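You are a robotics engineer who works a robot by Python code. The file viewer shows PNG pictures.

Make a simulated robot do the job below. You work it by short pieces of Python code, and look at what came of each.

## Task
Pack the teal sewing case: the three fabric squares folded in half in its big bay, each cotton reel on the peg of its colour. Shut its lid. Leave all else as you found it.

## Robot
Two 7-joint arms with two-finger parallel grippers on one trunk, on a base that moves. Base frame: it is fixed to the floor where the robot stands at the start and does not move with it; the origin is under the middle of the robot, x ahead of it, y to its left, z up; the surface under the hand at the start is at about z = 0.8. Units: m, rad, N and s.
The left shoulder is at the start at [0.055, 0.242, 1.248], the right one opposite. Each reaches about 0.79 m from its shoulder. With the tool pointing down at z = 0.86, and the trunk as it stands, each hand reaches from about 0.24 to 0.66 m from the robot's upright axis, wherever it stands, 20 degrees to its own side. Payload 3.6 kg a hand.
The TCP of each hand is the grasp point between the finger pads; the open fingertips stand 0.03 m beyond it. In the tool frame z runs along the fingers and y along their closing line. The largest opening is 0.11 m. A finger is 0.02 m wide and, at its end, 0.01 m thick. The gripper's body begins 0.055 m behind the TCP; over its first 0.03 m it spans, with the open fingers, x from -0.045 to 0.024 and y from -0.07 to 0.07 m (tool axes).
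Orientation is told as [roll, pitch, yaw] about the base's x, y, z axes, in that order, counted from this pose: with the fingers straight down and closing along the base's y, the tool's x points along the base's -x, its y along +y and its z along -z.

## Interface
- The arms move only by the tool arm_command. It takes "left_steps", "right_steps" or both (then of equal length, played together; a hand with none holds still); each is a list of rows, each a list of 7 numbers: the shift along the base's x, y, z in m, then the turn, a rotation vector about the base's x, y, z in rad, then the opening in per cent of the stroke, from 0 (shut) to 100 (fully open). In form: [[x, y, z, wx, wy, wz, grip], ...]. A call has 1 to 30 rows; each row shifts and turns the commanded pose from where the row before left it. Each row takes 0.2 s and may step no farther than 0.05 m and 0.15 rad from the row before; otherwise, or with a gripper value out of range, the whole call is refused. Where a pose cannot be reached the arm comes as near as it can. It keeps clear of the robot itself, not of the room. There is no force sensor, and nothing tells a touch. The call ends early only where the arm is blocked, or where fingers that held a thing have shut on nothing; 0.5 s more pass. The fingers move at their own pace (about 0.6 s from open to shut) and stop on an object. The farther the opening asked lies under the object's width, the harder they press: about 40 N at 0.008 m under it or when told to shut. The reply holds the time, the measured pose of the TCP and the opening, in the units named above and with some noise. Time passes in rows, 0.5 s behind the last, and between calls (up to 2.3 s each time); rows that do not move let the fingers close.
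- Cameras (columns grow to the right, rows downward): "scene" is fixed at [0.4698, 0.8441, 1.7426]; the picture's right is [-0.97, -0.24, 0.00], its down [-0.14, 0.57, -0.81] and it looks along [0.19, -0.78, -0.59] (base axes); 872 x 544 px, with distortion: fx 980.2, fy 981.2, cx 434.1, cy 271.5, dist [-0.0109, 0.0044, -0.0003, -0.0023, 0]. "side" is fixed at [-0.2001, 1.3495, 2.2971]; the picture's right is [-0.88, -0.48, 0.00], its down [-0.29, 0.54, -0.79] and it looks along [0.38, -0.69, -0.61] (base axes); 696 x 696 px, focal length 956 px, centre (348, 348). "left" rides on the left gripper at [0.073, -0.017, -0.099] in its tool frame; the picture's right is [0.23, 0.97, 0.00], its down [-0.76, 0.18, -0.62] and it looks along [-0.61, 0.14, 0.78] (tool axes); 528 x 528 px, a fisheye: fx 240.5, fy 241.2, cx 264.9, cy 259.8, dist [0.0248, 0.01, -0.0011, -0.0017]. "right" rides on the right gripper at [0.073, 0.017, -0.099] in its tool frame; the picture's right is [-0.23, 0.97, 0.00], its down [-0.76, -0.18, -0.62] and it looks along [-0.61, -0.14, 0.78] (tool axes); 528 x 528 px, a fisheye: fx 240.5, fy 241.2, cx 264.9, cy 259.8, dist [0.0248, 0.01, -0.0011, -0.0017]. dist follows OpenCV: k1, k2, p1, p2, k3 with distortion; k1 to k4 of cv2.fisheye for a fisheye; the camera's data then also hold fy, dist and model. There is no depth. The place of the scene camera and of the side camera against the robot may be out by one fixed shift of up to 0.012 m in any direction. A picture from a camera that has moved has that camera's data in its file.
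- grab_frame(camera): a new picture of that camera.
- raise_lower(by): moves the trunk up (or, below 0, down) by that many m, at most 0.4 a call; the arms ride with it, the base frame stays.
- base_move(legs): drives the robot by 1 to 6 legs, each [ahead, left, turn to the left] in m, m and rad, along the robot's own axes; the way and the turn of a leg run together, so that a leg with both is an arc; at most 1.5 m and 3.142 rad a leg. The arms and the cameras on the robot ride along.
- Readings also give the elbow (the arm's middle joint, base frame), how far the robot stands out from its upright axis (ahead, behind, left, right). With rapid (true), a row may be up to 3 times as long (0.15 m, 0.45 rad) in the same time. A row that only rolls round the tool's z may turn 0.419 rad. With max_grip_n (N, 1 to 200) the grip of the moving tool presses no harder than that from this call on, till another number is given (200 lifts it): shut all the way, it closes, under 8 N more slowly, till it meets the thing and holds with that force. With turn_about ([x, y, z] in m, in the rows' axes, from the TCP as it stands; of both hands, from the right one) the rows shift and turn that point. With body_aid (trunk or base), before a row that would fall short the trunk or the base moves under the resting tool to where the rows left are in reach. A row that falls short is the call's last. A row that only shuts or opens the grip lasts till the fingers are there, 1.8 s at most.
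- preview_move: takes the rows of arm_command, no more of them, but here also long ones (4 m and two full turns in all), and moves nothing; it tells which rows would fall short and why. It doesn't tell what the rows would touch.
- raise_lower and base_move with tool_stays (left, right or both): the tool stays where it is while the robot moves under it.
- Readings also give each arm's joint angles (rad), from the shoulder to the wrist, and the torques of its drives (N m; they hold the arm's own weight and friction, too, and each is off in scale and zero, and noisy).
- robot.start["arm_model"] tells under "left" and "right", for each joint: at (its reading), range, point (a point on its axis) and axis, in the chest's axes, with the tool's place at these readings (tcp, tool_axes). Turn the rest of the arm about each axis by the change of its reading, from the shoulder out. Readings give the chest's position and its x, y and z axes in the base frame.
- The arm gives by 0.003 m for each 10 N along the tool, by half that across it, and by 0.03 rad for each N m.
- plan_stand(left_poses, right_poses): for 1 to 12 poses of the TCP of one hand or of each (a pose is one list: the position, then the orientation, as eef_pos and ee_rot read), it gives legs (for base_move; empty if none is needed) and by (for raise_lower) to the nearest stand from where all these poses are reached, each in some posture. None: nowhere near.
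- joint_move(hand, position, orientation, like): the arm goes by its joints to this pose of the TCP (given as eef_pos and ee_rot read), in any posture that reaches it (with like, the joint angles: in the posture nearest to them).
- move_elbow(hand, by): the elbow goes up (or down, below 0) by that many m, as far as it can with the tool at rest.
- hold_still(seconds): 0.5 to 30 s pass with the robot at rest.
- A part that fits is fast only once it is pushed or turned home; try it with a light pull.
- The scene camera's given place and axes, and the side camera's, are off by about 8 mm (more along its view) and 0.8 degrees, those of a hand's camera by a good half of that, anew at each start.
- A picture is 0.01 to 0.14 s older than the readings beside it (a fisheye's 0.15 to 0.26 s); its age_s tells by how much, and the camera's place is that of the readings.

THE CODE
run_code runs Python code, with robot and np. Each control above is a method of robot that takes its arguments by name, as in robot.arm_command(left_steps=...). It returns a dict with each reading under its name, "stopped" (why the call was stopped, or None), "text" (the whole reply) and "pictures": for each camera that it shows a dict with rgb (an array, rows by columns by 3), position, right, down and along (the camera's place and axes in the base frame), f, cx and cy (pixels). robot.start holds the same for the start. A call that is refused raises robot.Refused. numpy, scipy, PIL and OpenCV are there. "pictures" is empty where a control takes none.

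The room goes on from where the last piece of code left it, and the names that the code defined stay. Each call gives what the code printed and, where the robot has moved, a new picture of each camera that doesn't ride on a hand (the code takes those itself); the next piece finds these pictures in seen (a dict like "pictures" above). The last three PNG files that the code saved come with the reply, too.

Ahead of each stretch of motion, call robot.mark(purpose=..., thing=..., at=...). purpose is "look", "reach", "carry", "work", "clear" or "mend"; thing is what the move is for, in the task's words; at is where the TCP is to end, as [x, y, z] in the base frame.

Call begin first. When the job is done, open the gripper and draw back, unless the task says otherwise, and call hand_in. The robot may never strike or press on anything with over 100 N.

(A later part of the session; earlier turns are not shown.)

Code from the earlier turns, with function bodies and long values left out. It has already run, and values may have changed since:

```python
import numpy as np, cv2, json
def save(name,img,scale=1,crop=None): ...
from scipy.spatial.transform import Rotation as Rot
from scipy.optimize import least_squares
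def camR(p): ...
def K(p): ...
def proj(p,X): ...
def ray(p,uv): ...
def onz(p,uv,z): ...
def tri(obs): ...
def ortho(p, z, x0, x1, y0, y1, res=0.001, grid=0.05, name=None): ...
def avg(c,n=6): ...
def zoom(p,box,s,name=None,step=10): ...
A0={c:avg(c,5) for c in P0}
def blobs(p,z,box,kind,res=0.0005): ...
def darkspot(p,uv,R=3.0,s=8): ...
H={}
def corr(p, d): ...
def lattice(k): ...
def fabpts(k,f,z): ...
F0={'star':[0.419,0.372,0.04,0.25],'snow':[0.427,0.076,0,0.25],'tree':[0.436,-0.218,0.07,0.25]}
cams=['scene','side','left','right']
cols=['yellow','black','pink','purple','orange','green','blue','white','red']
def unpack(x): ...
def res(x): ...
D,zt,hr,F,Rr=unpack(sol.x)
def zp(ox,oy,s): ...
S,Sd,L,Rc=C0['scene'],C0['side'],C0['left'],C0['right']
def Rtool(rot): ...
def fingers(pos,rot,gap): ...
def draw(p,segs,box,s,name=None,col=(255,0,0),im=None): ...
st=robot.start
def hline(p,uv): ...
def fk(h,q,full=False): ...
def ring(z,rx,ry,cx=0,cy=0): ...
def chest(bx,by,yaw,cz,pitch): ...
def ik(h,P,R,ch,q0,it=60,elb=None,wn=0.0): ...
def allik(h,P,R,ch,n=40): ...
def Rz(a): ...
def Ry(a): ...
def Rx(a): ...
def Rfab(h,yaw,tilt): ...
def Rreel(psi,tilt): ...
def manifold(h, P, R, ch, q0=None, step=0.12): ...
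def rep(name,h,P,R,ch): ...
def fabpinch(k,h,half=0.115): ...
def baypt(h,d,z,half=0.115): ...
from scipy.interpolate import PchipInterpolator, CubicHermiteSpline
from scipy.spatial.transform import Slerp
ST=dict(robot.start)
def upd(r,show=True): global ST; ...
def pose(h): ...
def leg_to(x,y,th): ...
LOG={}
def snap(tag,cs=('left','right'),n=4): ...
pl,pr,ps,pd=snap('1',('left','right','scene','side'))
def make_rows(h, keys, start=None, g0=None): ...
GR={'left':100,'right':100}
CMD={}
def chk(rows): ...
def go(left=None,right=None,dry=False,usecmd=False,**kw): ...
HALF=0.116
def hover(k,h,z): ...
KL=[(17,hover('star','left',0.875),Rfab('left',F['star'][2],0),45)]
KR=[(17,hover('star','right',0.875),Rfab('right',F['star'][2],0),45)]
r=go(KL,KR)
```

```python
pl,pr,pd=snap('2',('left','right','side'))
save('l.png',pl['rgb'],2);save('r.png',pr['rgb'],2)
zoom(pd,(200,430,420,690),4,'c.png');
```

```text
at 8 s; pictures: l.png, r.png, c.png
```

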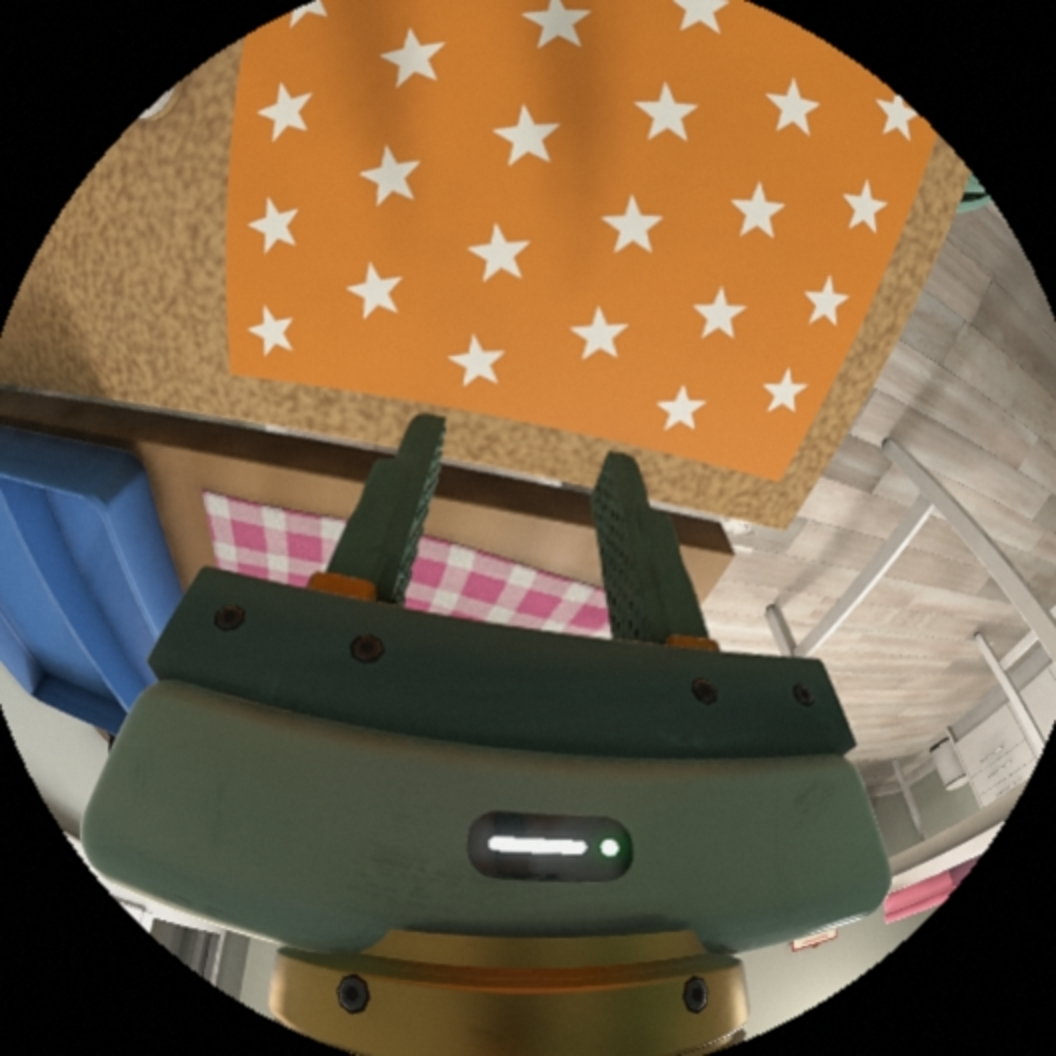

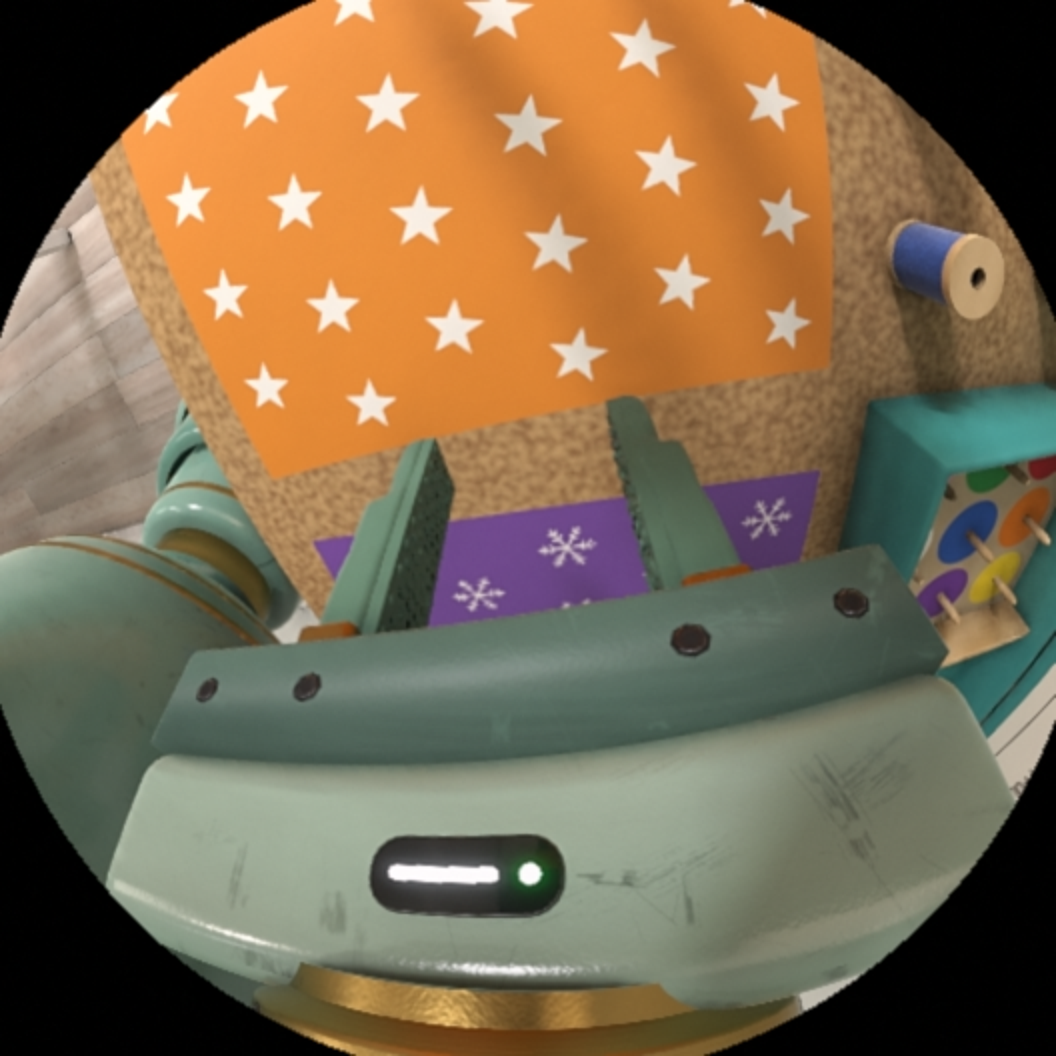

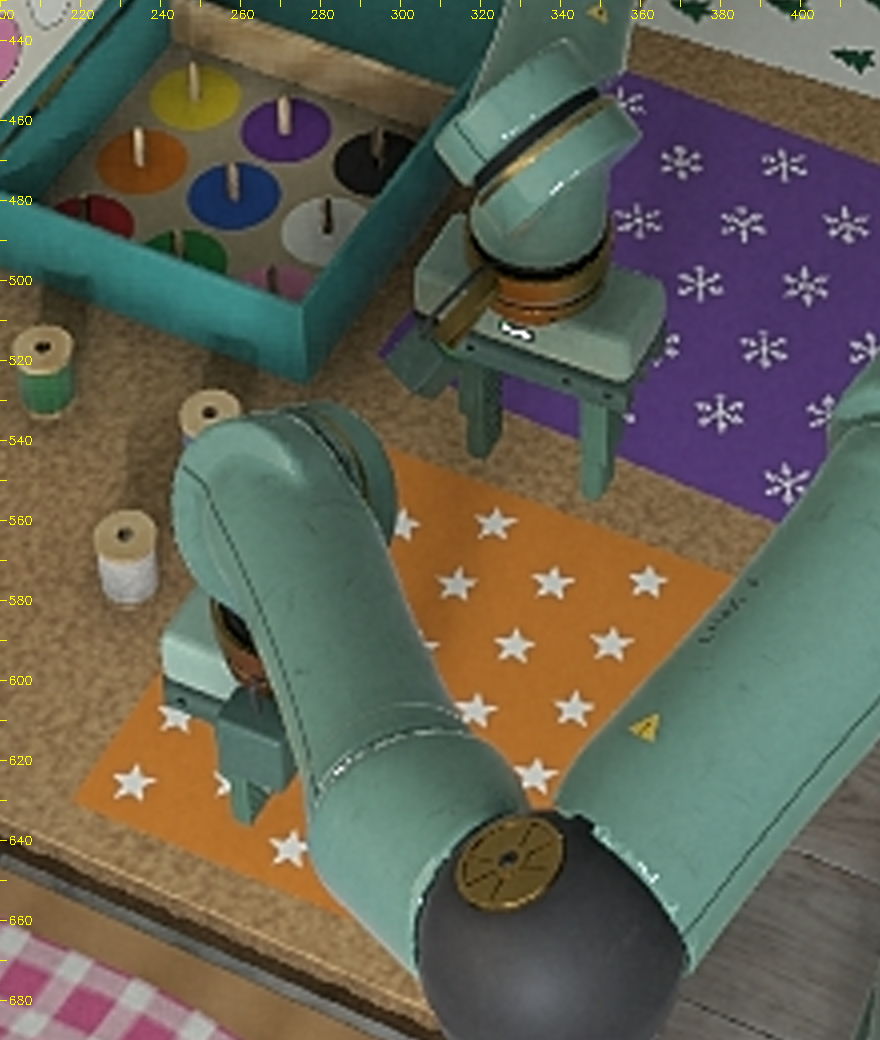

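```python
def pair(p,b1,b2,s=10): return np.hstack([zoom(p,b1,s,step=5),zoom(p,b2,s,step=5)])
save('a.png',np.vstack([pair(LOG['1','left'],(125,190,190,245),(325,225,390,280)),pair(LOG['2','left'],(175,197,240,252),(285,218,350,273))]))
save('b.png',np.vstack([pair(LOG['1','right'],(128,222,193,277),(342,182,407,237)),pair(LOG['2','right'],(173,210,238,265),(290,190,355,245))]))
```

```text
at 8 s; pictures: a.png, b.png
```

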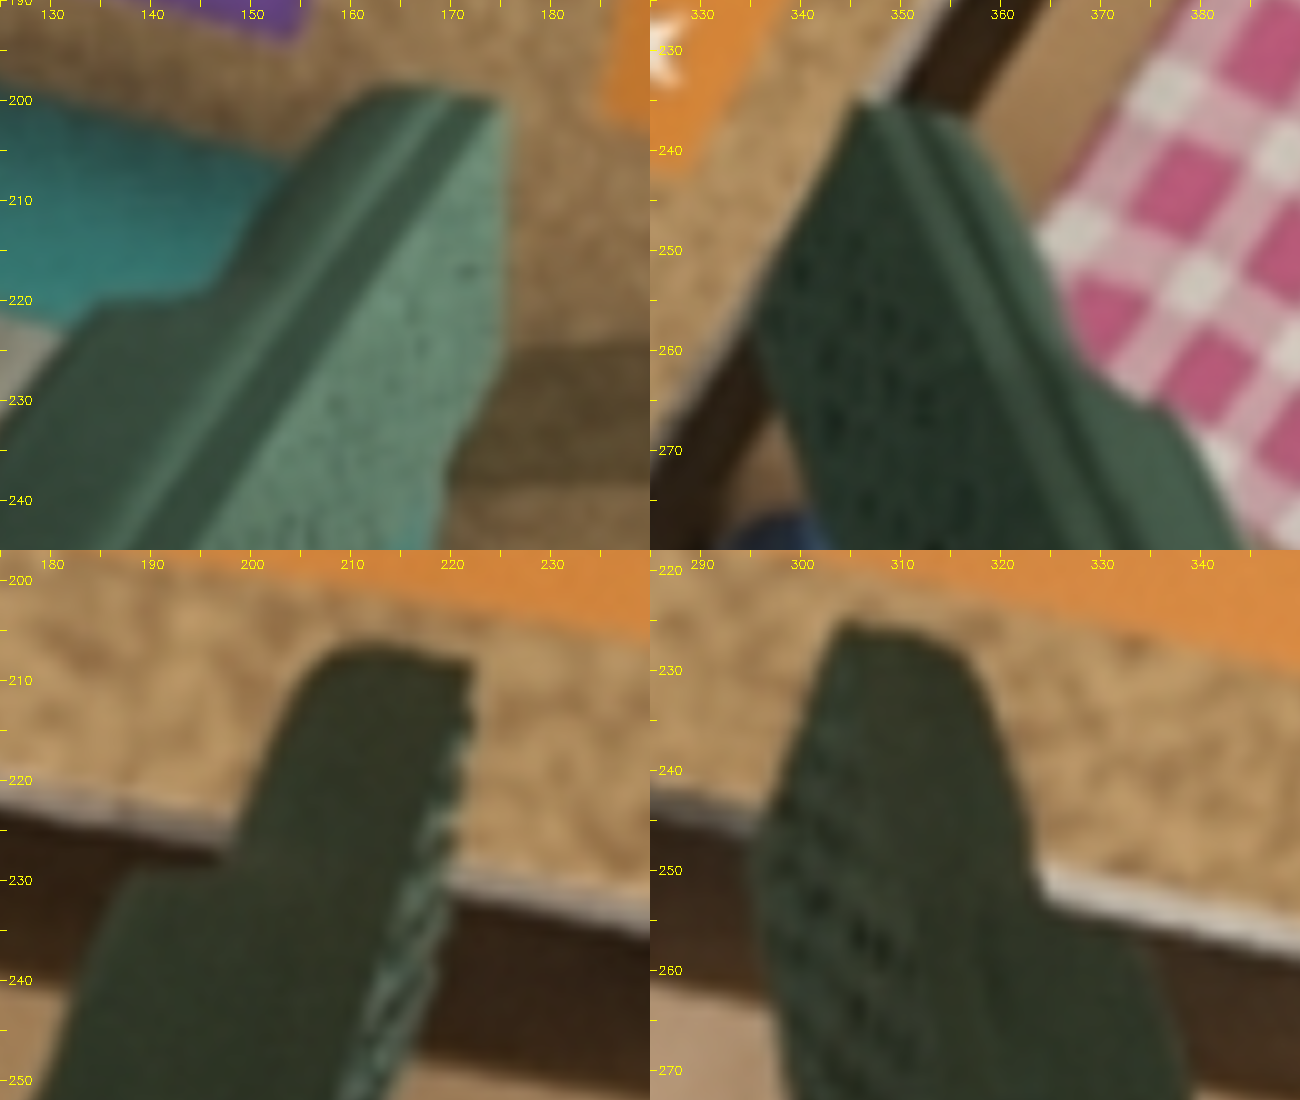

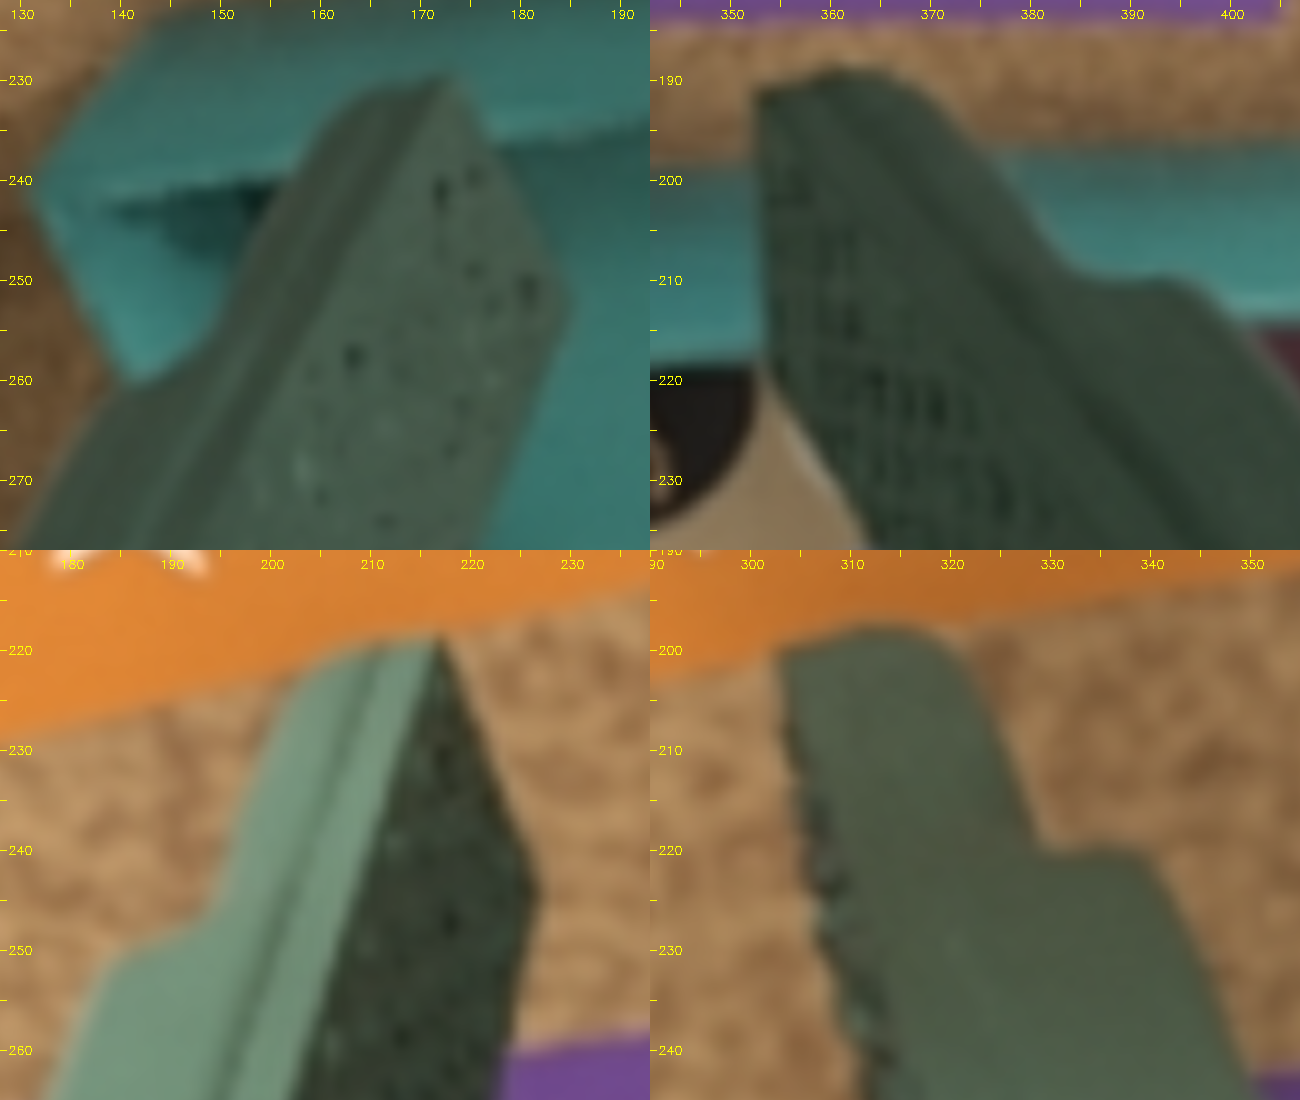

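```python
def patch_centroid(p,X,kind,R=0.019,res=0.0005,Rpl=None):
    n=int(0.026/res);a=np.arange(-n,n+1)*res;U,V=np.meshgrid(a,a,indexing='ij')
    X=np.array(X,float)
    for it in range(3):
        Pw=np.c_[X[0]+U.ravel(),X[1]+V.ravel(),np.full(U.size,X[2])]
        uv=proj(p,Pw).astype(np.float32)
        im=cv2.remap(np.ascontiguousarray(p['rgb']),uv[:,0].reshape(U.shape),uv[:,1].reshape(U.shape),cv2.INTER_LINEAR).astype(float)
        f={'tree':-im[...,0],'star':im[...,2],'snow':im[...,1]}[kind]
        rr=np.hypot(U,V);ring=(rr>R*0.95)&(rr<R*1.06);bg=np.median(f[ring]);d=np.clip(f-bg,0,None)
        m=rr<R*(1.15 if it==0 else 1)
        if d[m].max()<20: return None
        w=np.clip(d-0.2*d[m].max(),0,None)*m
        X[0]+=(w*U).sum()/w.sum();X[1]+=(w*V).sum()/w.sum()
    q=np.abs(f-bg)[ring].max()/d[m].max()
    if q>0.35 or im[ring].sum(-1).min()<60: return None
    return X
NOM={}
for h in ('left','right'):
    ps_=[LOG[t,h] for t in '012']
    NOM[h]=(np.mean([p['Rt'].T@(p['position']-p['tcp']) for p in ps_],0),Rot.from_matrix([camR(p)@p['Rt'] for p in ps_]).mean().as_matrix())
def handcam(p,mount,err=np.zeros(6)):
    h=p['cam'];t,Rm=NOM[h]
    Rt=Rot.from_rotvec(err[3:]).as_matrix()@p['Rt'];tcp=p['tcp']+err[:3]
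    Rm=Rot.from_rotvec(mount[3:]).as_matrix().T@Rm
    q=dict(p);q['position']=tcp+Rt@(t+mount[:3]);q['right'],q['down'],q['along']=Rm@Rt.T
    return q
def toolcam(h,mount):
    return handcam(dict(LOG['0',h],tcp=np.zeros(3),Rt=np.eye(3)),mount)
FC={'left':[(0.11,-1,1,(175.7,200.2)),(0.11,-1,-1,(175.5,226.5)),(0.11,1,1,(345.3,234.8)),(0.11,1,-1,(335.2,257)),(0.0495,-1,1,(222.3,208.2)),(0.0495,1,1,(304,225)),(0.0495,1,-1,(294.5,248.5))],
    'right':[(0.11,-1,1,(172.7,229.3)),(0.11,-1,-1,(185.3,252)),(0.11,1,1,(352,191)),(0.11,1,-1,(353.3,219)),(0.0495,-1,1,(217,218.3)),(0.0495,-1,-1,(227,243.7)),(0.0495,1,1,(302.5,200))]}
OBS={}
def detect(key,cam,z,kinds=('star','snow','tree')):
    out=[]
    for k in kinds:
        pts=fabpts(k,F[k],z);c=[]
        for i,X in enumerate(pts):
            u=proj(cam,X)[0];hh,ww=cam['rgb'].shape[:2]
            if not(8<u[0]<ww-8 and 8<u[1]<hh-8):continue
            if cam.get('model')=='fisheye' and np.hypot(u[0]-264,u[1]-262)>262: continue
            Y=patch_centroid(cam,X,k)
            if Y is not None and np.linalg.norm(Y-X)<0.012: c.append((i,Y,Y-X))
        if c:
            med=np.median([d for _,_,d in c],0)
            out+=[(k,i,proj(cam,Y)[0]) for i,Y,d in c if np.linalg.norm(d-med)<0.004]
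    OBS[key]=out;return len(out)
for key in [('0','scene'),('0','side'),('1','scene'),('1','side')]+[(t,h) for t in '012' for h in ('left','right')]:
    print(key,detect(key,corr(LOG[key],D[key[1]]),0.797),end=' ')
def BA(views):
    hv=[v for v in views if v[1] in('left','right')]
    def unp(x):
        o={'scene':x[0:6],'side':x[6:12],'left':x[12:18],'right':x[18:24],'z':x[24],'h':x[25],'w':x[27]}
        o['F']={k:np.r_[x[28+3*i:31+3*i],x[26]] for i,k in enumerate(F0)}
        o['R']={k:np.r_[x[37+2*i:39+2*i],x[24]+x[25]] for i,k in enumerate(cols)}
        o['E']={v:x[55+6*i:61+6*i] for i,v in enumerate(hv)};return o
    def cam(o,v): return corr(LOG[v],o[v[1]]) if v[1] in('scene','side') else handcam(LOG[v],o[v[1]],o['E'][v])
    def rs(x):
        o=unp(x);r=[];FP={k:fabpts(k,o['F'][k],o['z']+0.001) for k in F0}
        for v in views:
            c=cam(o,v)
            if OBS[v]: r.append(((proj(c,[FP[k][i] for k,i,u in OBS[v]])-[u for k,i,u in OBS[v]])/0.25).ravel())
            if v[0]=='0': r+= [(proj(c,o['R'][k])[0]-uv)/0.3 for (cc,k),uv in H.items() if cc==v[1]]
        for c in('scene','side'): r.append(o[c]/0.008)
        for h in('left','right'):
            r.append(o[h]/np.r_[[0.003]*3,[0.006]*3]);tc=toolcam(h,o[h])
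            r.append(((proj(tc,[(sx*o['w'],sy*g/2,0.03) for g,sy,sx,u in FC[h]])-[u for *_,u in FC[h]])/0.5).ravel())
        for v in hv: r.append(o['E'][v]/np.r_[[0.002]*3,[0.004]*3])
        r.append([(o['w']-0.01)/0.001]);return np.concatenate(r)
    x0=np.r_[np.zeros(24),0.797,0.039,0.252,0.0095,np.concatenate([F[k][:3] for k in F0]),np.concatenate([Rr[k][:2] for k in cols]),np.zeros(6*len(hv))]
    s=least_squares(rs,x0,loss='soft_l1',x_scale=0.01);o=unp(s.x)
    print('\nrms',np.sqrt(np.mean(s.fun**2)),'sd',np.sqrt(np.diag(np.linalg.inv(s.jac.T@s.jac)))[12:28])
    return o
O=BA(list(OBS))
for k,v in O.items(): print(k,v)
```

```text
('0', 'scene') 23 ('0', 'side') 54 ('1', 'scene') 16 ('1', 'side') 45 ('0', 'left') 75 ('0', 'right') 57 ('1', 'left') 51 ('1', 'right') 59 ('2', 'left') 19 ('2', 'right') 21 
rms 0.4630095496362661 sd [0.0005 0.0004 0.0005 0.0027 0.0025 0.002  0.0005 0.0004 0.0005 0.0029
 0.0027 0.0022 0.0015 0.0004 0.0008 0.0001]
scene [-0.0027  0.0027  0.0085  0.0044 -0.0014  0.0062]
side [-0.0033  0.0002  0.0059  0.005   0.0023  0.0015]
left [ 0.004   0.0008 -0.0009  0.0004 -0.0007  0.0007]
right [-0.005   0.0003  0.0043  0.0048  0.0044  0.0007]
z 0.7952132239974048
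h 0.03892985225384384
w 0.009394178394833117
F {'star': array([0.416 , 0.3744, 0.0534, 0.2516]), 'snow': array([0.4267, 0.0777, 0.0009, 0.2516]), 'tree': array([ 0.4359, -0.2194,  0.0703,  0.2516])}
R {'yellow': array([ 0.7355, -0.3507,  0.8341]), 'black': array([ 0.657 , -0.4134,  0.8341]), 'pink': array([ 0.6286, -0.3314,  0.8341]), 'purple': array([ 0.5828, -0.3931,  0.8341]), 'orange': array([ 0.5199, -0.4279,  0.8341]), 'green': array([0.685 , 0.3081, 0.8341]), 'blue': array([0.5868, 0.3044, 0.8341]), 'white': array([0.5809, 0.3893, 0.8341]), 'red': array([0.7464, 0.4565, 0.8341])}
E {('0', 'left'): array([-0.0013,  0.0003,  0.0005, -0.0012,  0.0012, -0.0004]), ('0', 'right'): array([-0.001 , -0.0005,  0.0019,  0.001 , -0.0025,  0.0028]), ('1', 'left'): array([ 0.001 ,  0.0003, -0.0003, -0.0006,  0.0019,  0.0002]), ('1', 'right'): array([ 0.0009, -0.0006, -0.0003, -0.0001,  0.0023,  0.0016]), ('2', 'left'): array([ 0.0005, -0.0011, -0.0017,  0.0044,  0.0021, -0.0008]), ('2', 'right'): array([-0.0008,  0.0031,  0.0006,  0.0029,  0.0031,  0.0016])}
at 8 s; pictures: none, as the robot has not moved
```

```python
F=O['F'];Rr=O['R'];ZT=O['z'];MT={h:O[h] for h in('left','right')}
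D['scene']=O['scene'];D['side']=O['side']
def fixed(c,n=3): return corr(avg(c,n),D[c])
K_={}
for h in('left','right'):
    p=hover('star',h,ZT+0.001+0.03-0.0015)-O['E']['2',h][:3]
    K_[h]=[(5,p,Rfab(h,F['star'][2],0),45)];print(h,p)
r=go(K_['left'],K_['right'])
pl,pr=snap('3',n=2)
save('a.png',np.hstack([zoom(pl,(150,130,380,330),3),zoom(pr,(150,130,380,330),3)]))
```

```text
left [0.4094 0.4914 0.8264]
right [0.423  0.2555 0.8241]
{'left_steps': (5, np.float64(0.0121), np.float64(0.001)), 'right_steps': (5, np.float64(0.013), np.float64(0.0))}
stopped: None | t 9.1 | base [0.0927, 0.1099, 0.141] chest [0.1516, 0.1134, 1.1709] 0.159 out [0.43, 0.3, 0.6, 0.3]
  left [0.4094, 0.4918, 0.8322] [-0.007, 0.0, 1.623] gap 0.0498 q [1.33, 1.29, -1.64, 2.15, -2.36, 1.48, -1.18] el [0.1951, 0.6611, 1.1209] tq [4.34, 1.77, 1.47, 1.2, 0.57, 0.13, 0.04]
  right [0.4229, 0.2565, 0.8301] [0.002, 0.002, -1.515] gap 0.05 q [1.37, -0.09, -1.7, 1.6, -2.5, 1.8, -0.31] el [0.483, -0.0251, 1.0542] tq [9.6, -0.43, 2.13, 1.91, 0.5, 0.19, -0.23]
{"left joints allow a turn about the tool's z of": [1.92, -4.538], "right joints allow a turn about the tool's z of": [3.491, -2.967]} []
at 9 s; pictures: scene, side, a.png
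```

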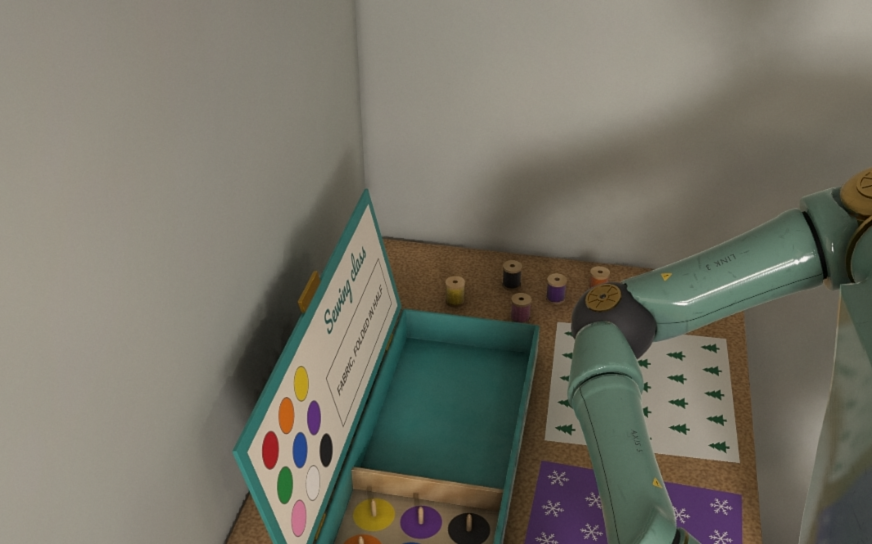

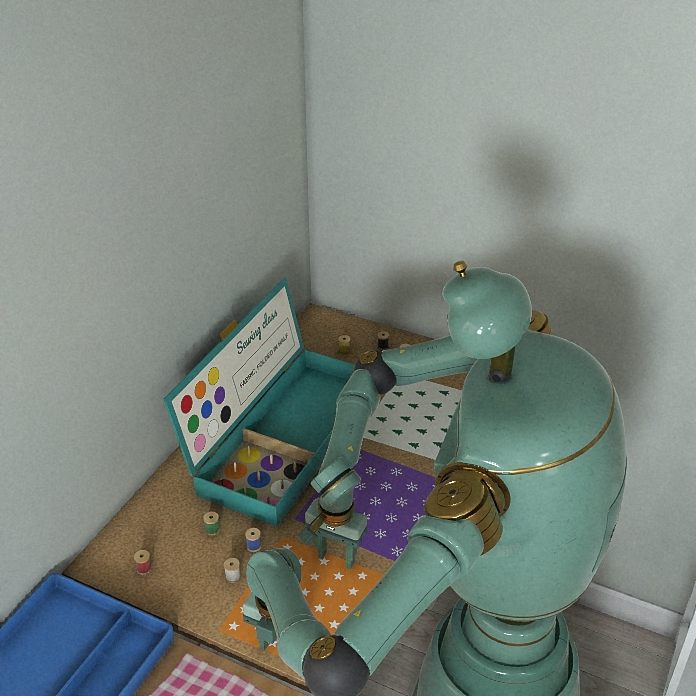

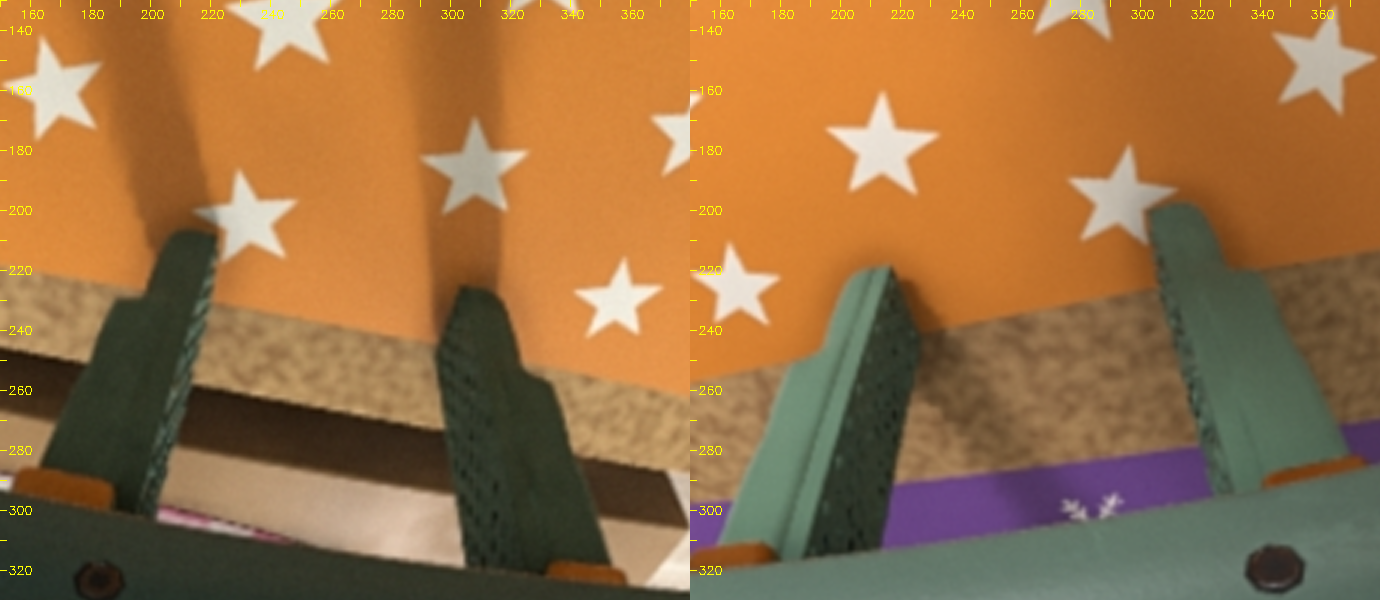

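```python
robot.mark(purpose='work',thing='orange fabric square',at=ST['left_eef_pos'])
rows=[[0,0,0.003,0,0,0,38],[0,0,0,0,0,0,26],[0,0,0,0,0,0,14],[0,0,0,0,0,0,0]]
r=upd(robot.arm_command(left_steps=rows,right_steps=rows));GR={'left':0,'right':0}
pl,pr,pd=snap('4',('left','right','side'),n=2)
save('a.png',np.hstack([zoom(pl,(60,0,480,340),1.7,step=20),zoom(pr,(60,0,480,340),1.7,step=20)]))
zoom(pd,(200,490,420,690),4,'c.png');
```

```text
stopped: None | t 10.9 | base [0.0927, 0.1099, 0.141] chest [0.1522, 0.1143, 1.1701] 0.161 out [0.43, 0.3, 0.6, 0.3]
  left [0.4092, 0.4911, 0.8324] [-0.007, 0.004, 1.624] gap 0.0017 q [1.33, 1.3, -1.64, 2.15, -2.36, 1.48, -1.18] el [0.1951, 0.6611, 1.1209] tq [7.28, 2.92, 4.27, 1.29, -0.21, -0.37, 0.11]
  right [0.4221, 0.2558, 0.8303] [0.004, 0.009, -1.517] gap 0.0 q [1.37, -0.08, -1.7, 1.62, -2.51, 1.79, -0.3] el [0.4841, -0.0269, 1.053] tq [12.29, -0.26, 4.23, 2.43, 0.01, 0.08, -0.16]
at 11 s; pictures: scene, side, a.png, c.png
```

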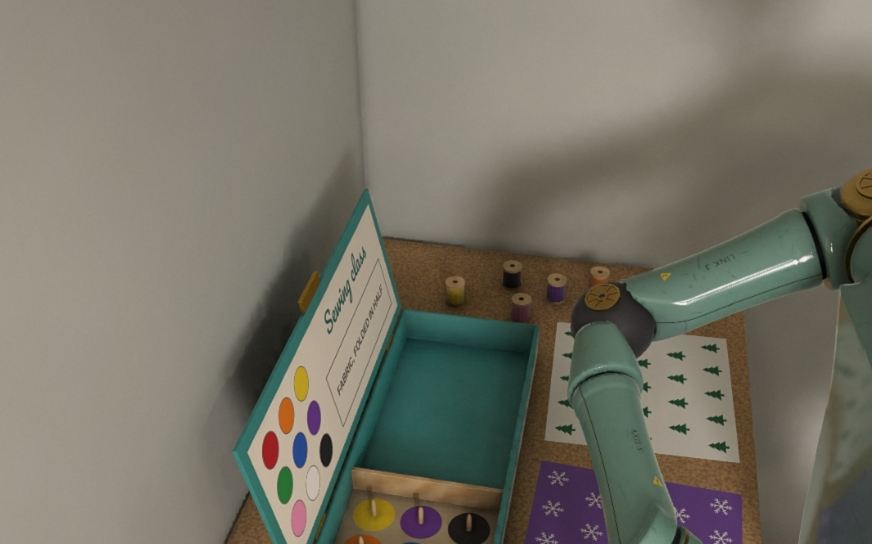

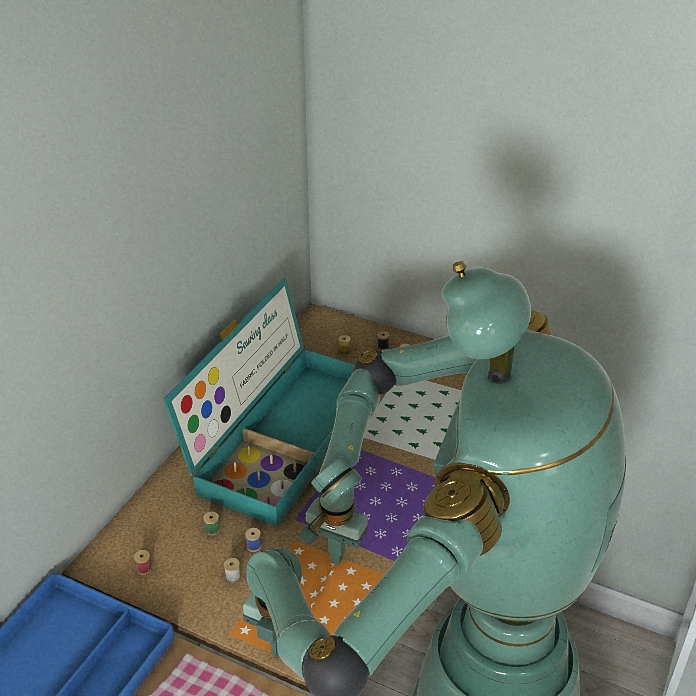

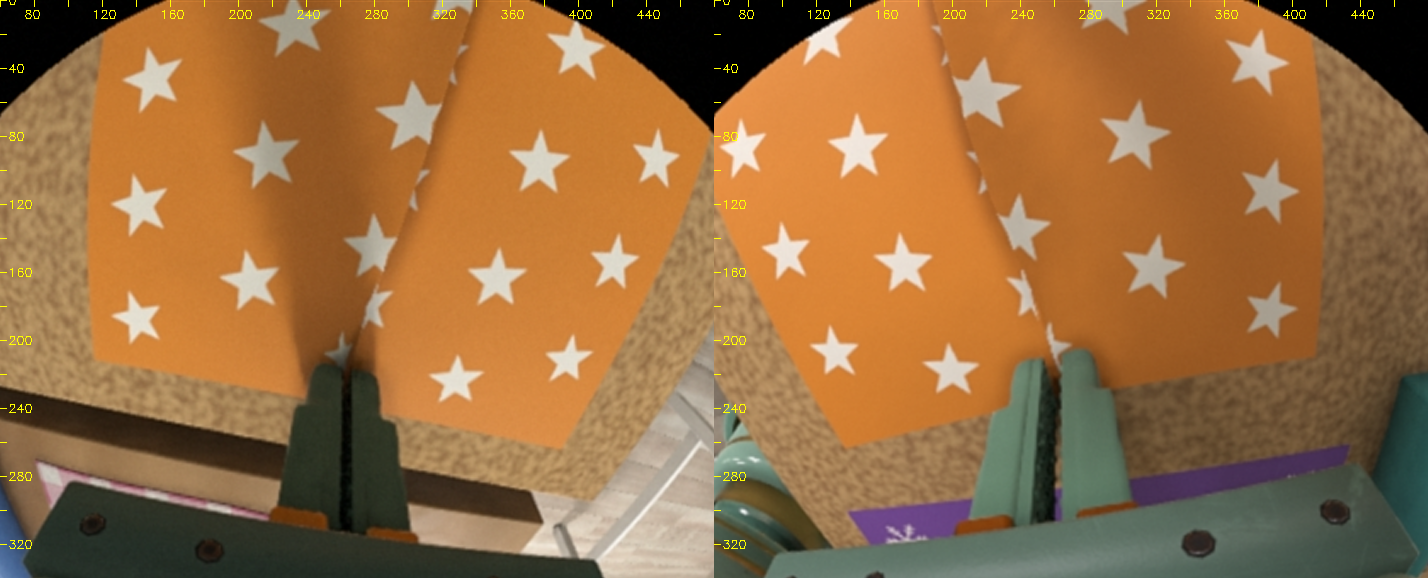

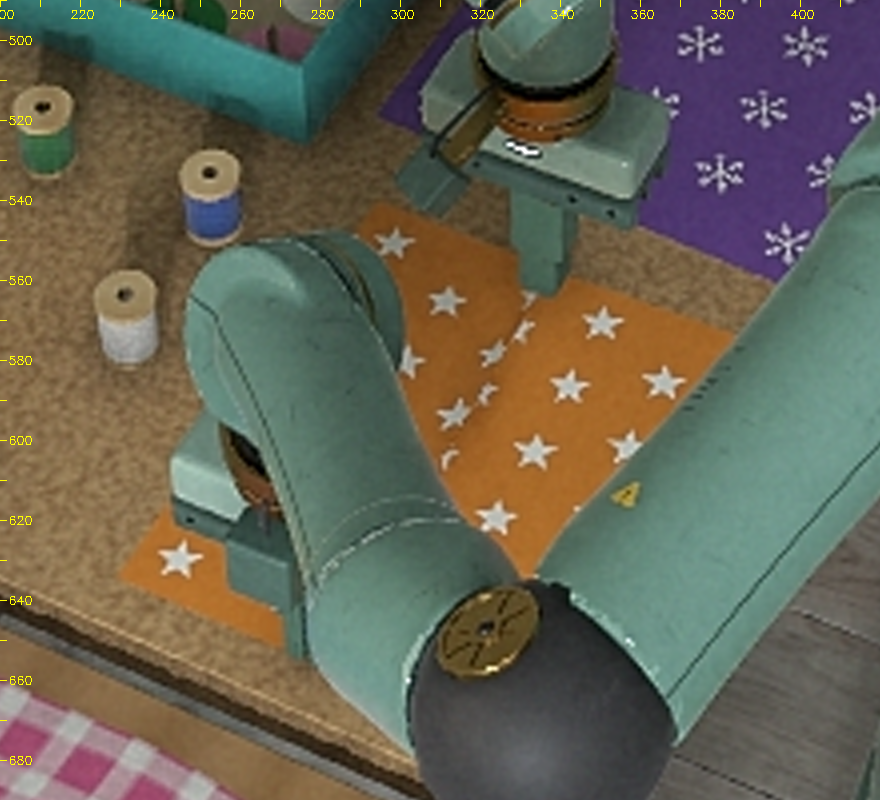

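```python
cl=handcam(pl,MT['left'],O['E']['2','left']);cr=handcam(pr,MT['right'],O['E']['2','right'])
save('a.png',np.hstack([ortho(cl,0.797,0.27,0.57,0.33,0.53,res=0.0004,grid=0.025),ortho(cr,0.797,0.27,0.57,0.22,0.42,res=0.0004,grid=0.025)]))
save('b.png',np.hstack([zoom(pl,(220,120,320,300),6),zoom(pr,(210,120,310,300),6)]))
```

```text
at 11 s; pictures: a.png, b.png
```

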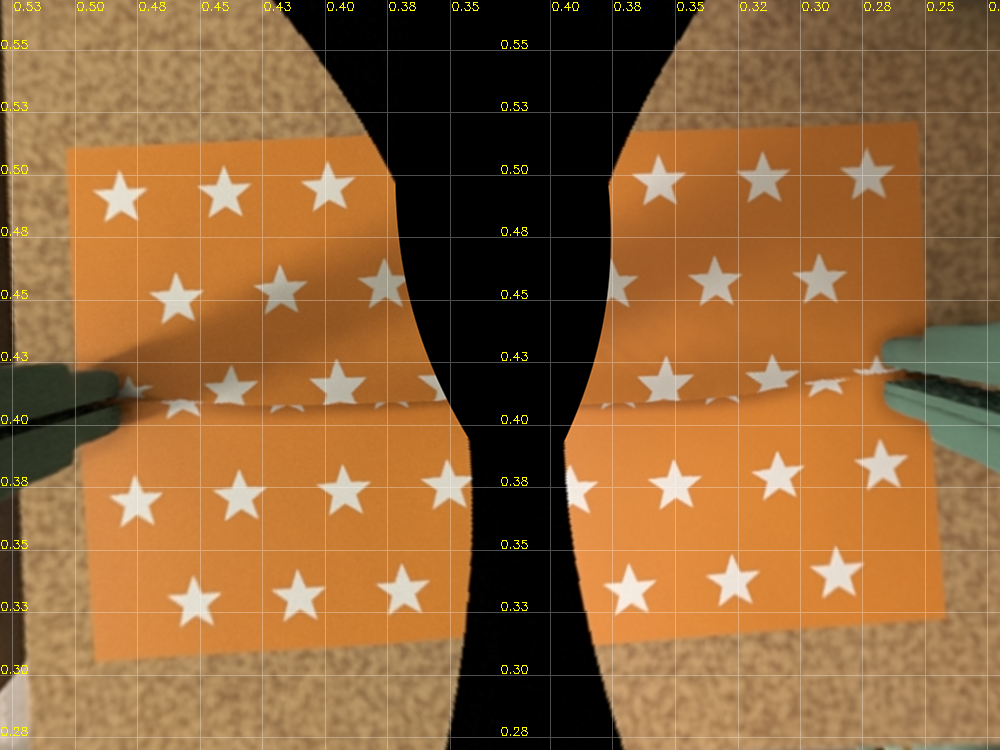

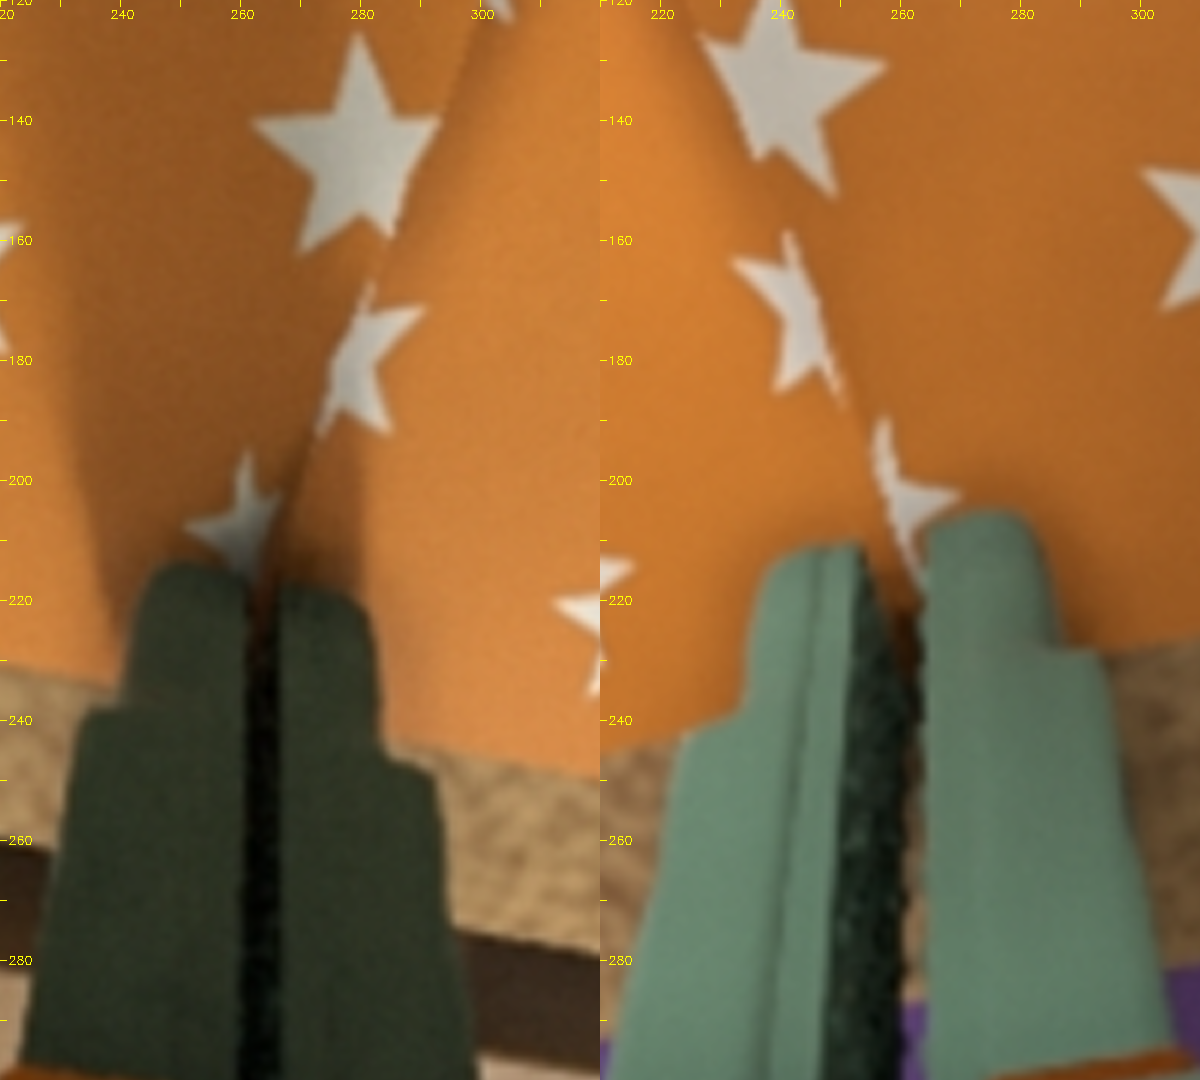

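```python
robot.mark(purpose='carry',thing='orange fabric square',at=[0.41,0.491,1.0])
rows=[[0,0,0.008,0,0,0,0],[0,0,0.012,0,0,0,0],[0,0,0.014,0,0,0,0],[0,0,0.01,0,0,0,0]]
r=upd(robot.arm_command(left_steps=rows,right_steps=rows))
pl,pr,pd=snap('5',('left','right','side'),n=2)
save('a.png',np.hstack([zoom(pl,(60,0,480,340),1.7,step=20),zoom(pr,(60,0,480,340),1.7,step=20)]))
save('b.png',np.hstack([zoom(pl,(220,120,320,300),6),zoom(pr,(210,120,310,300),6)]))
zoom(pd,(200,490,420,690),4,'c.png');
```

```text
stopped: None | t 12.3 | base [0.0927, 0.1099, 0.141] chest [0.1533, 0.1147, 1.17] 0.161 out [0.44, 0.3, 0.6, 0.3]
  left [0.4088, 0.4917, 0.8731] [-0.007, 0.004, 1.623] gap 0.0017 q [1.41, 1.34, -1.59, 2.22, -2.32, 1.6, -1.23] el [0.1851, 0.664, 1.1351] tq [9.18, 2.5, 5.74, 1.33, -0.02, -0.09, 0.08]
  right [0.4227, 0.2554, 0.8714] [0.002, 0.009, -1.52] gap 0.0 q [1.45, -0.07, -1.66, 1.68, -2.45, 1.86, -0.3] el [0.4929, -0.027, 1.0788] tq [14.96, -0.78, 7.96, 2.96, -0.02, 0.03, -0.11]
at 12 s; pictures: scene, side, a.png, b.png, c.png
```

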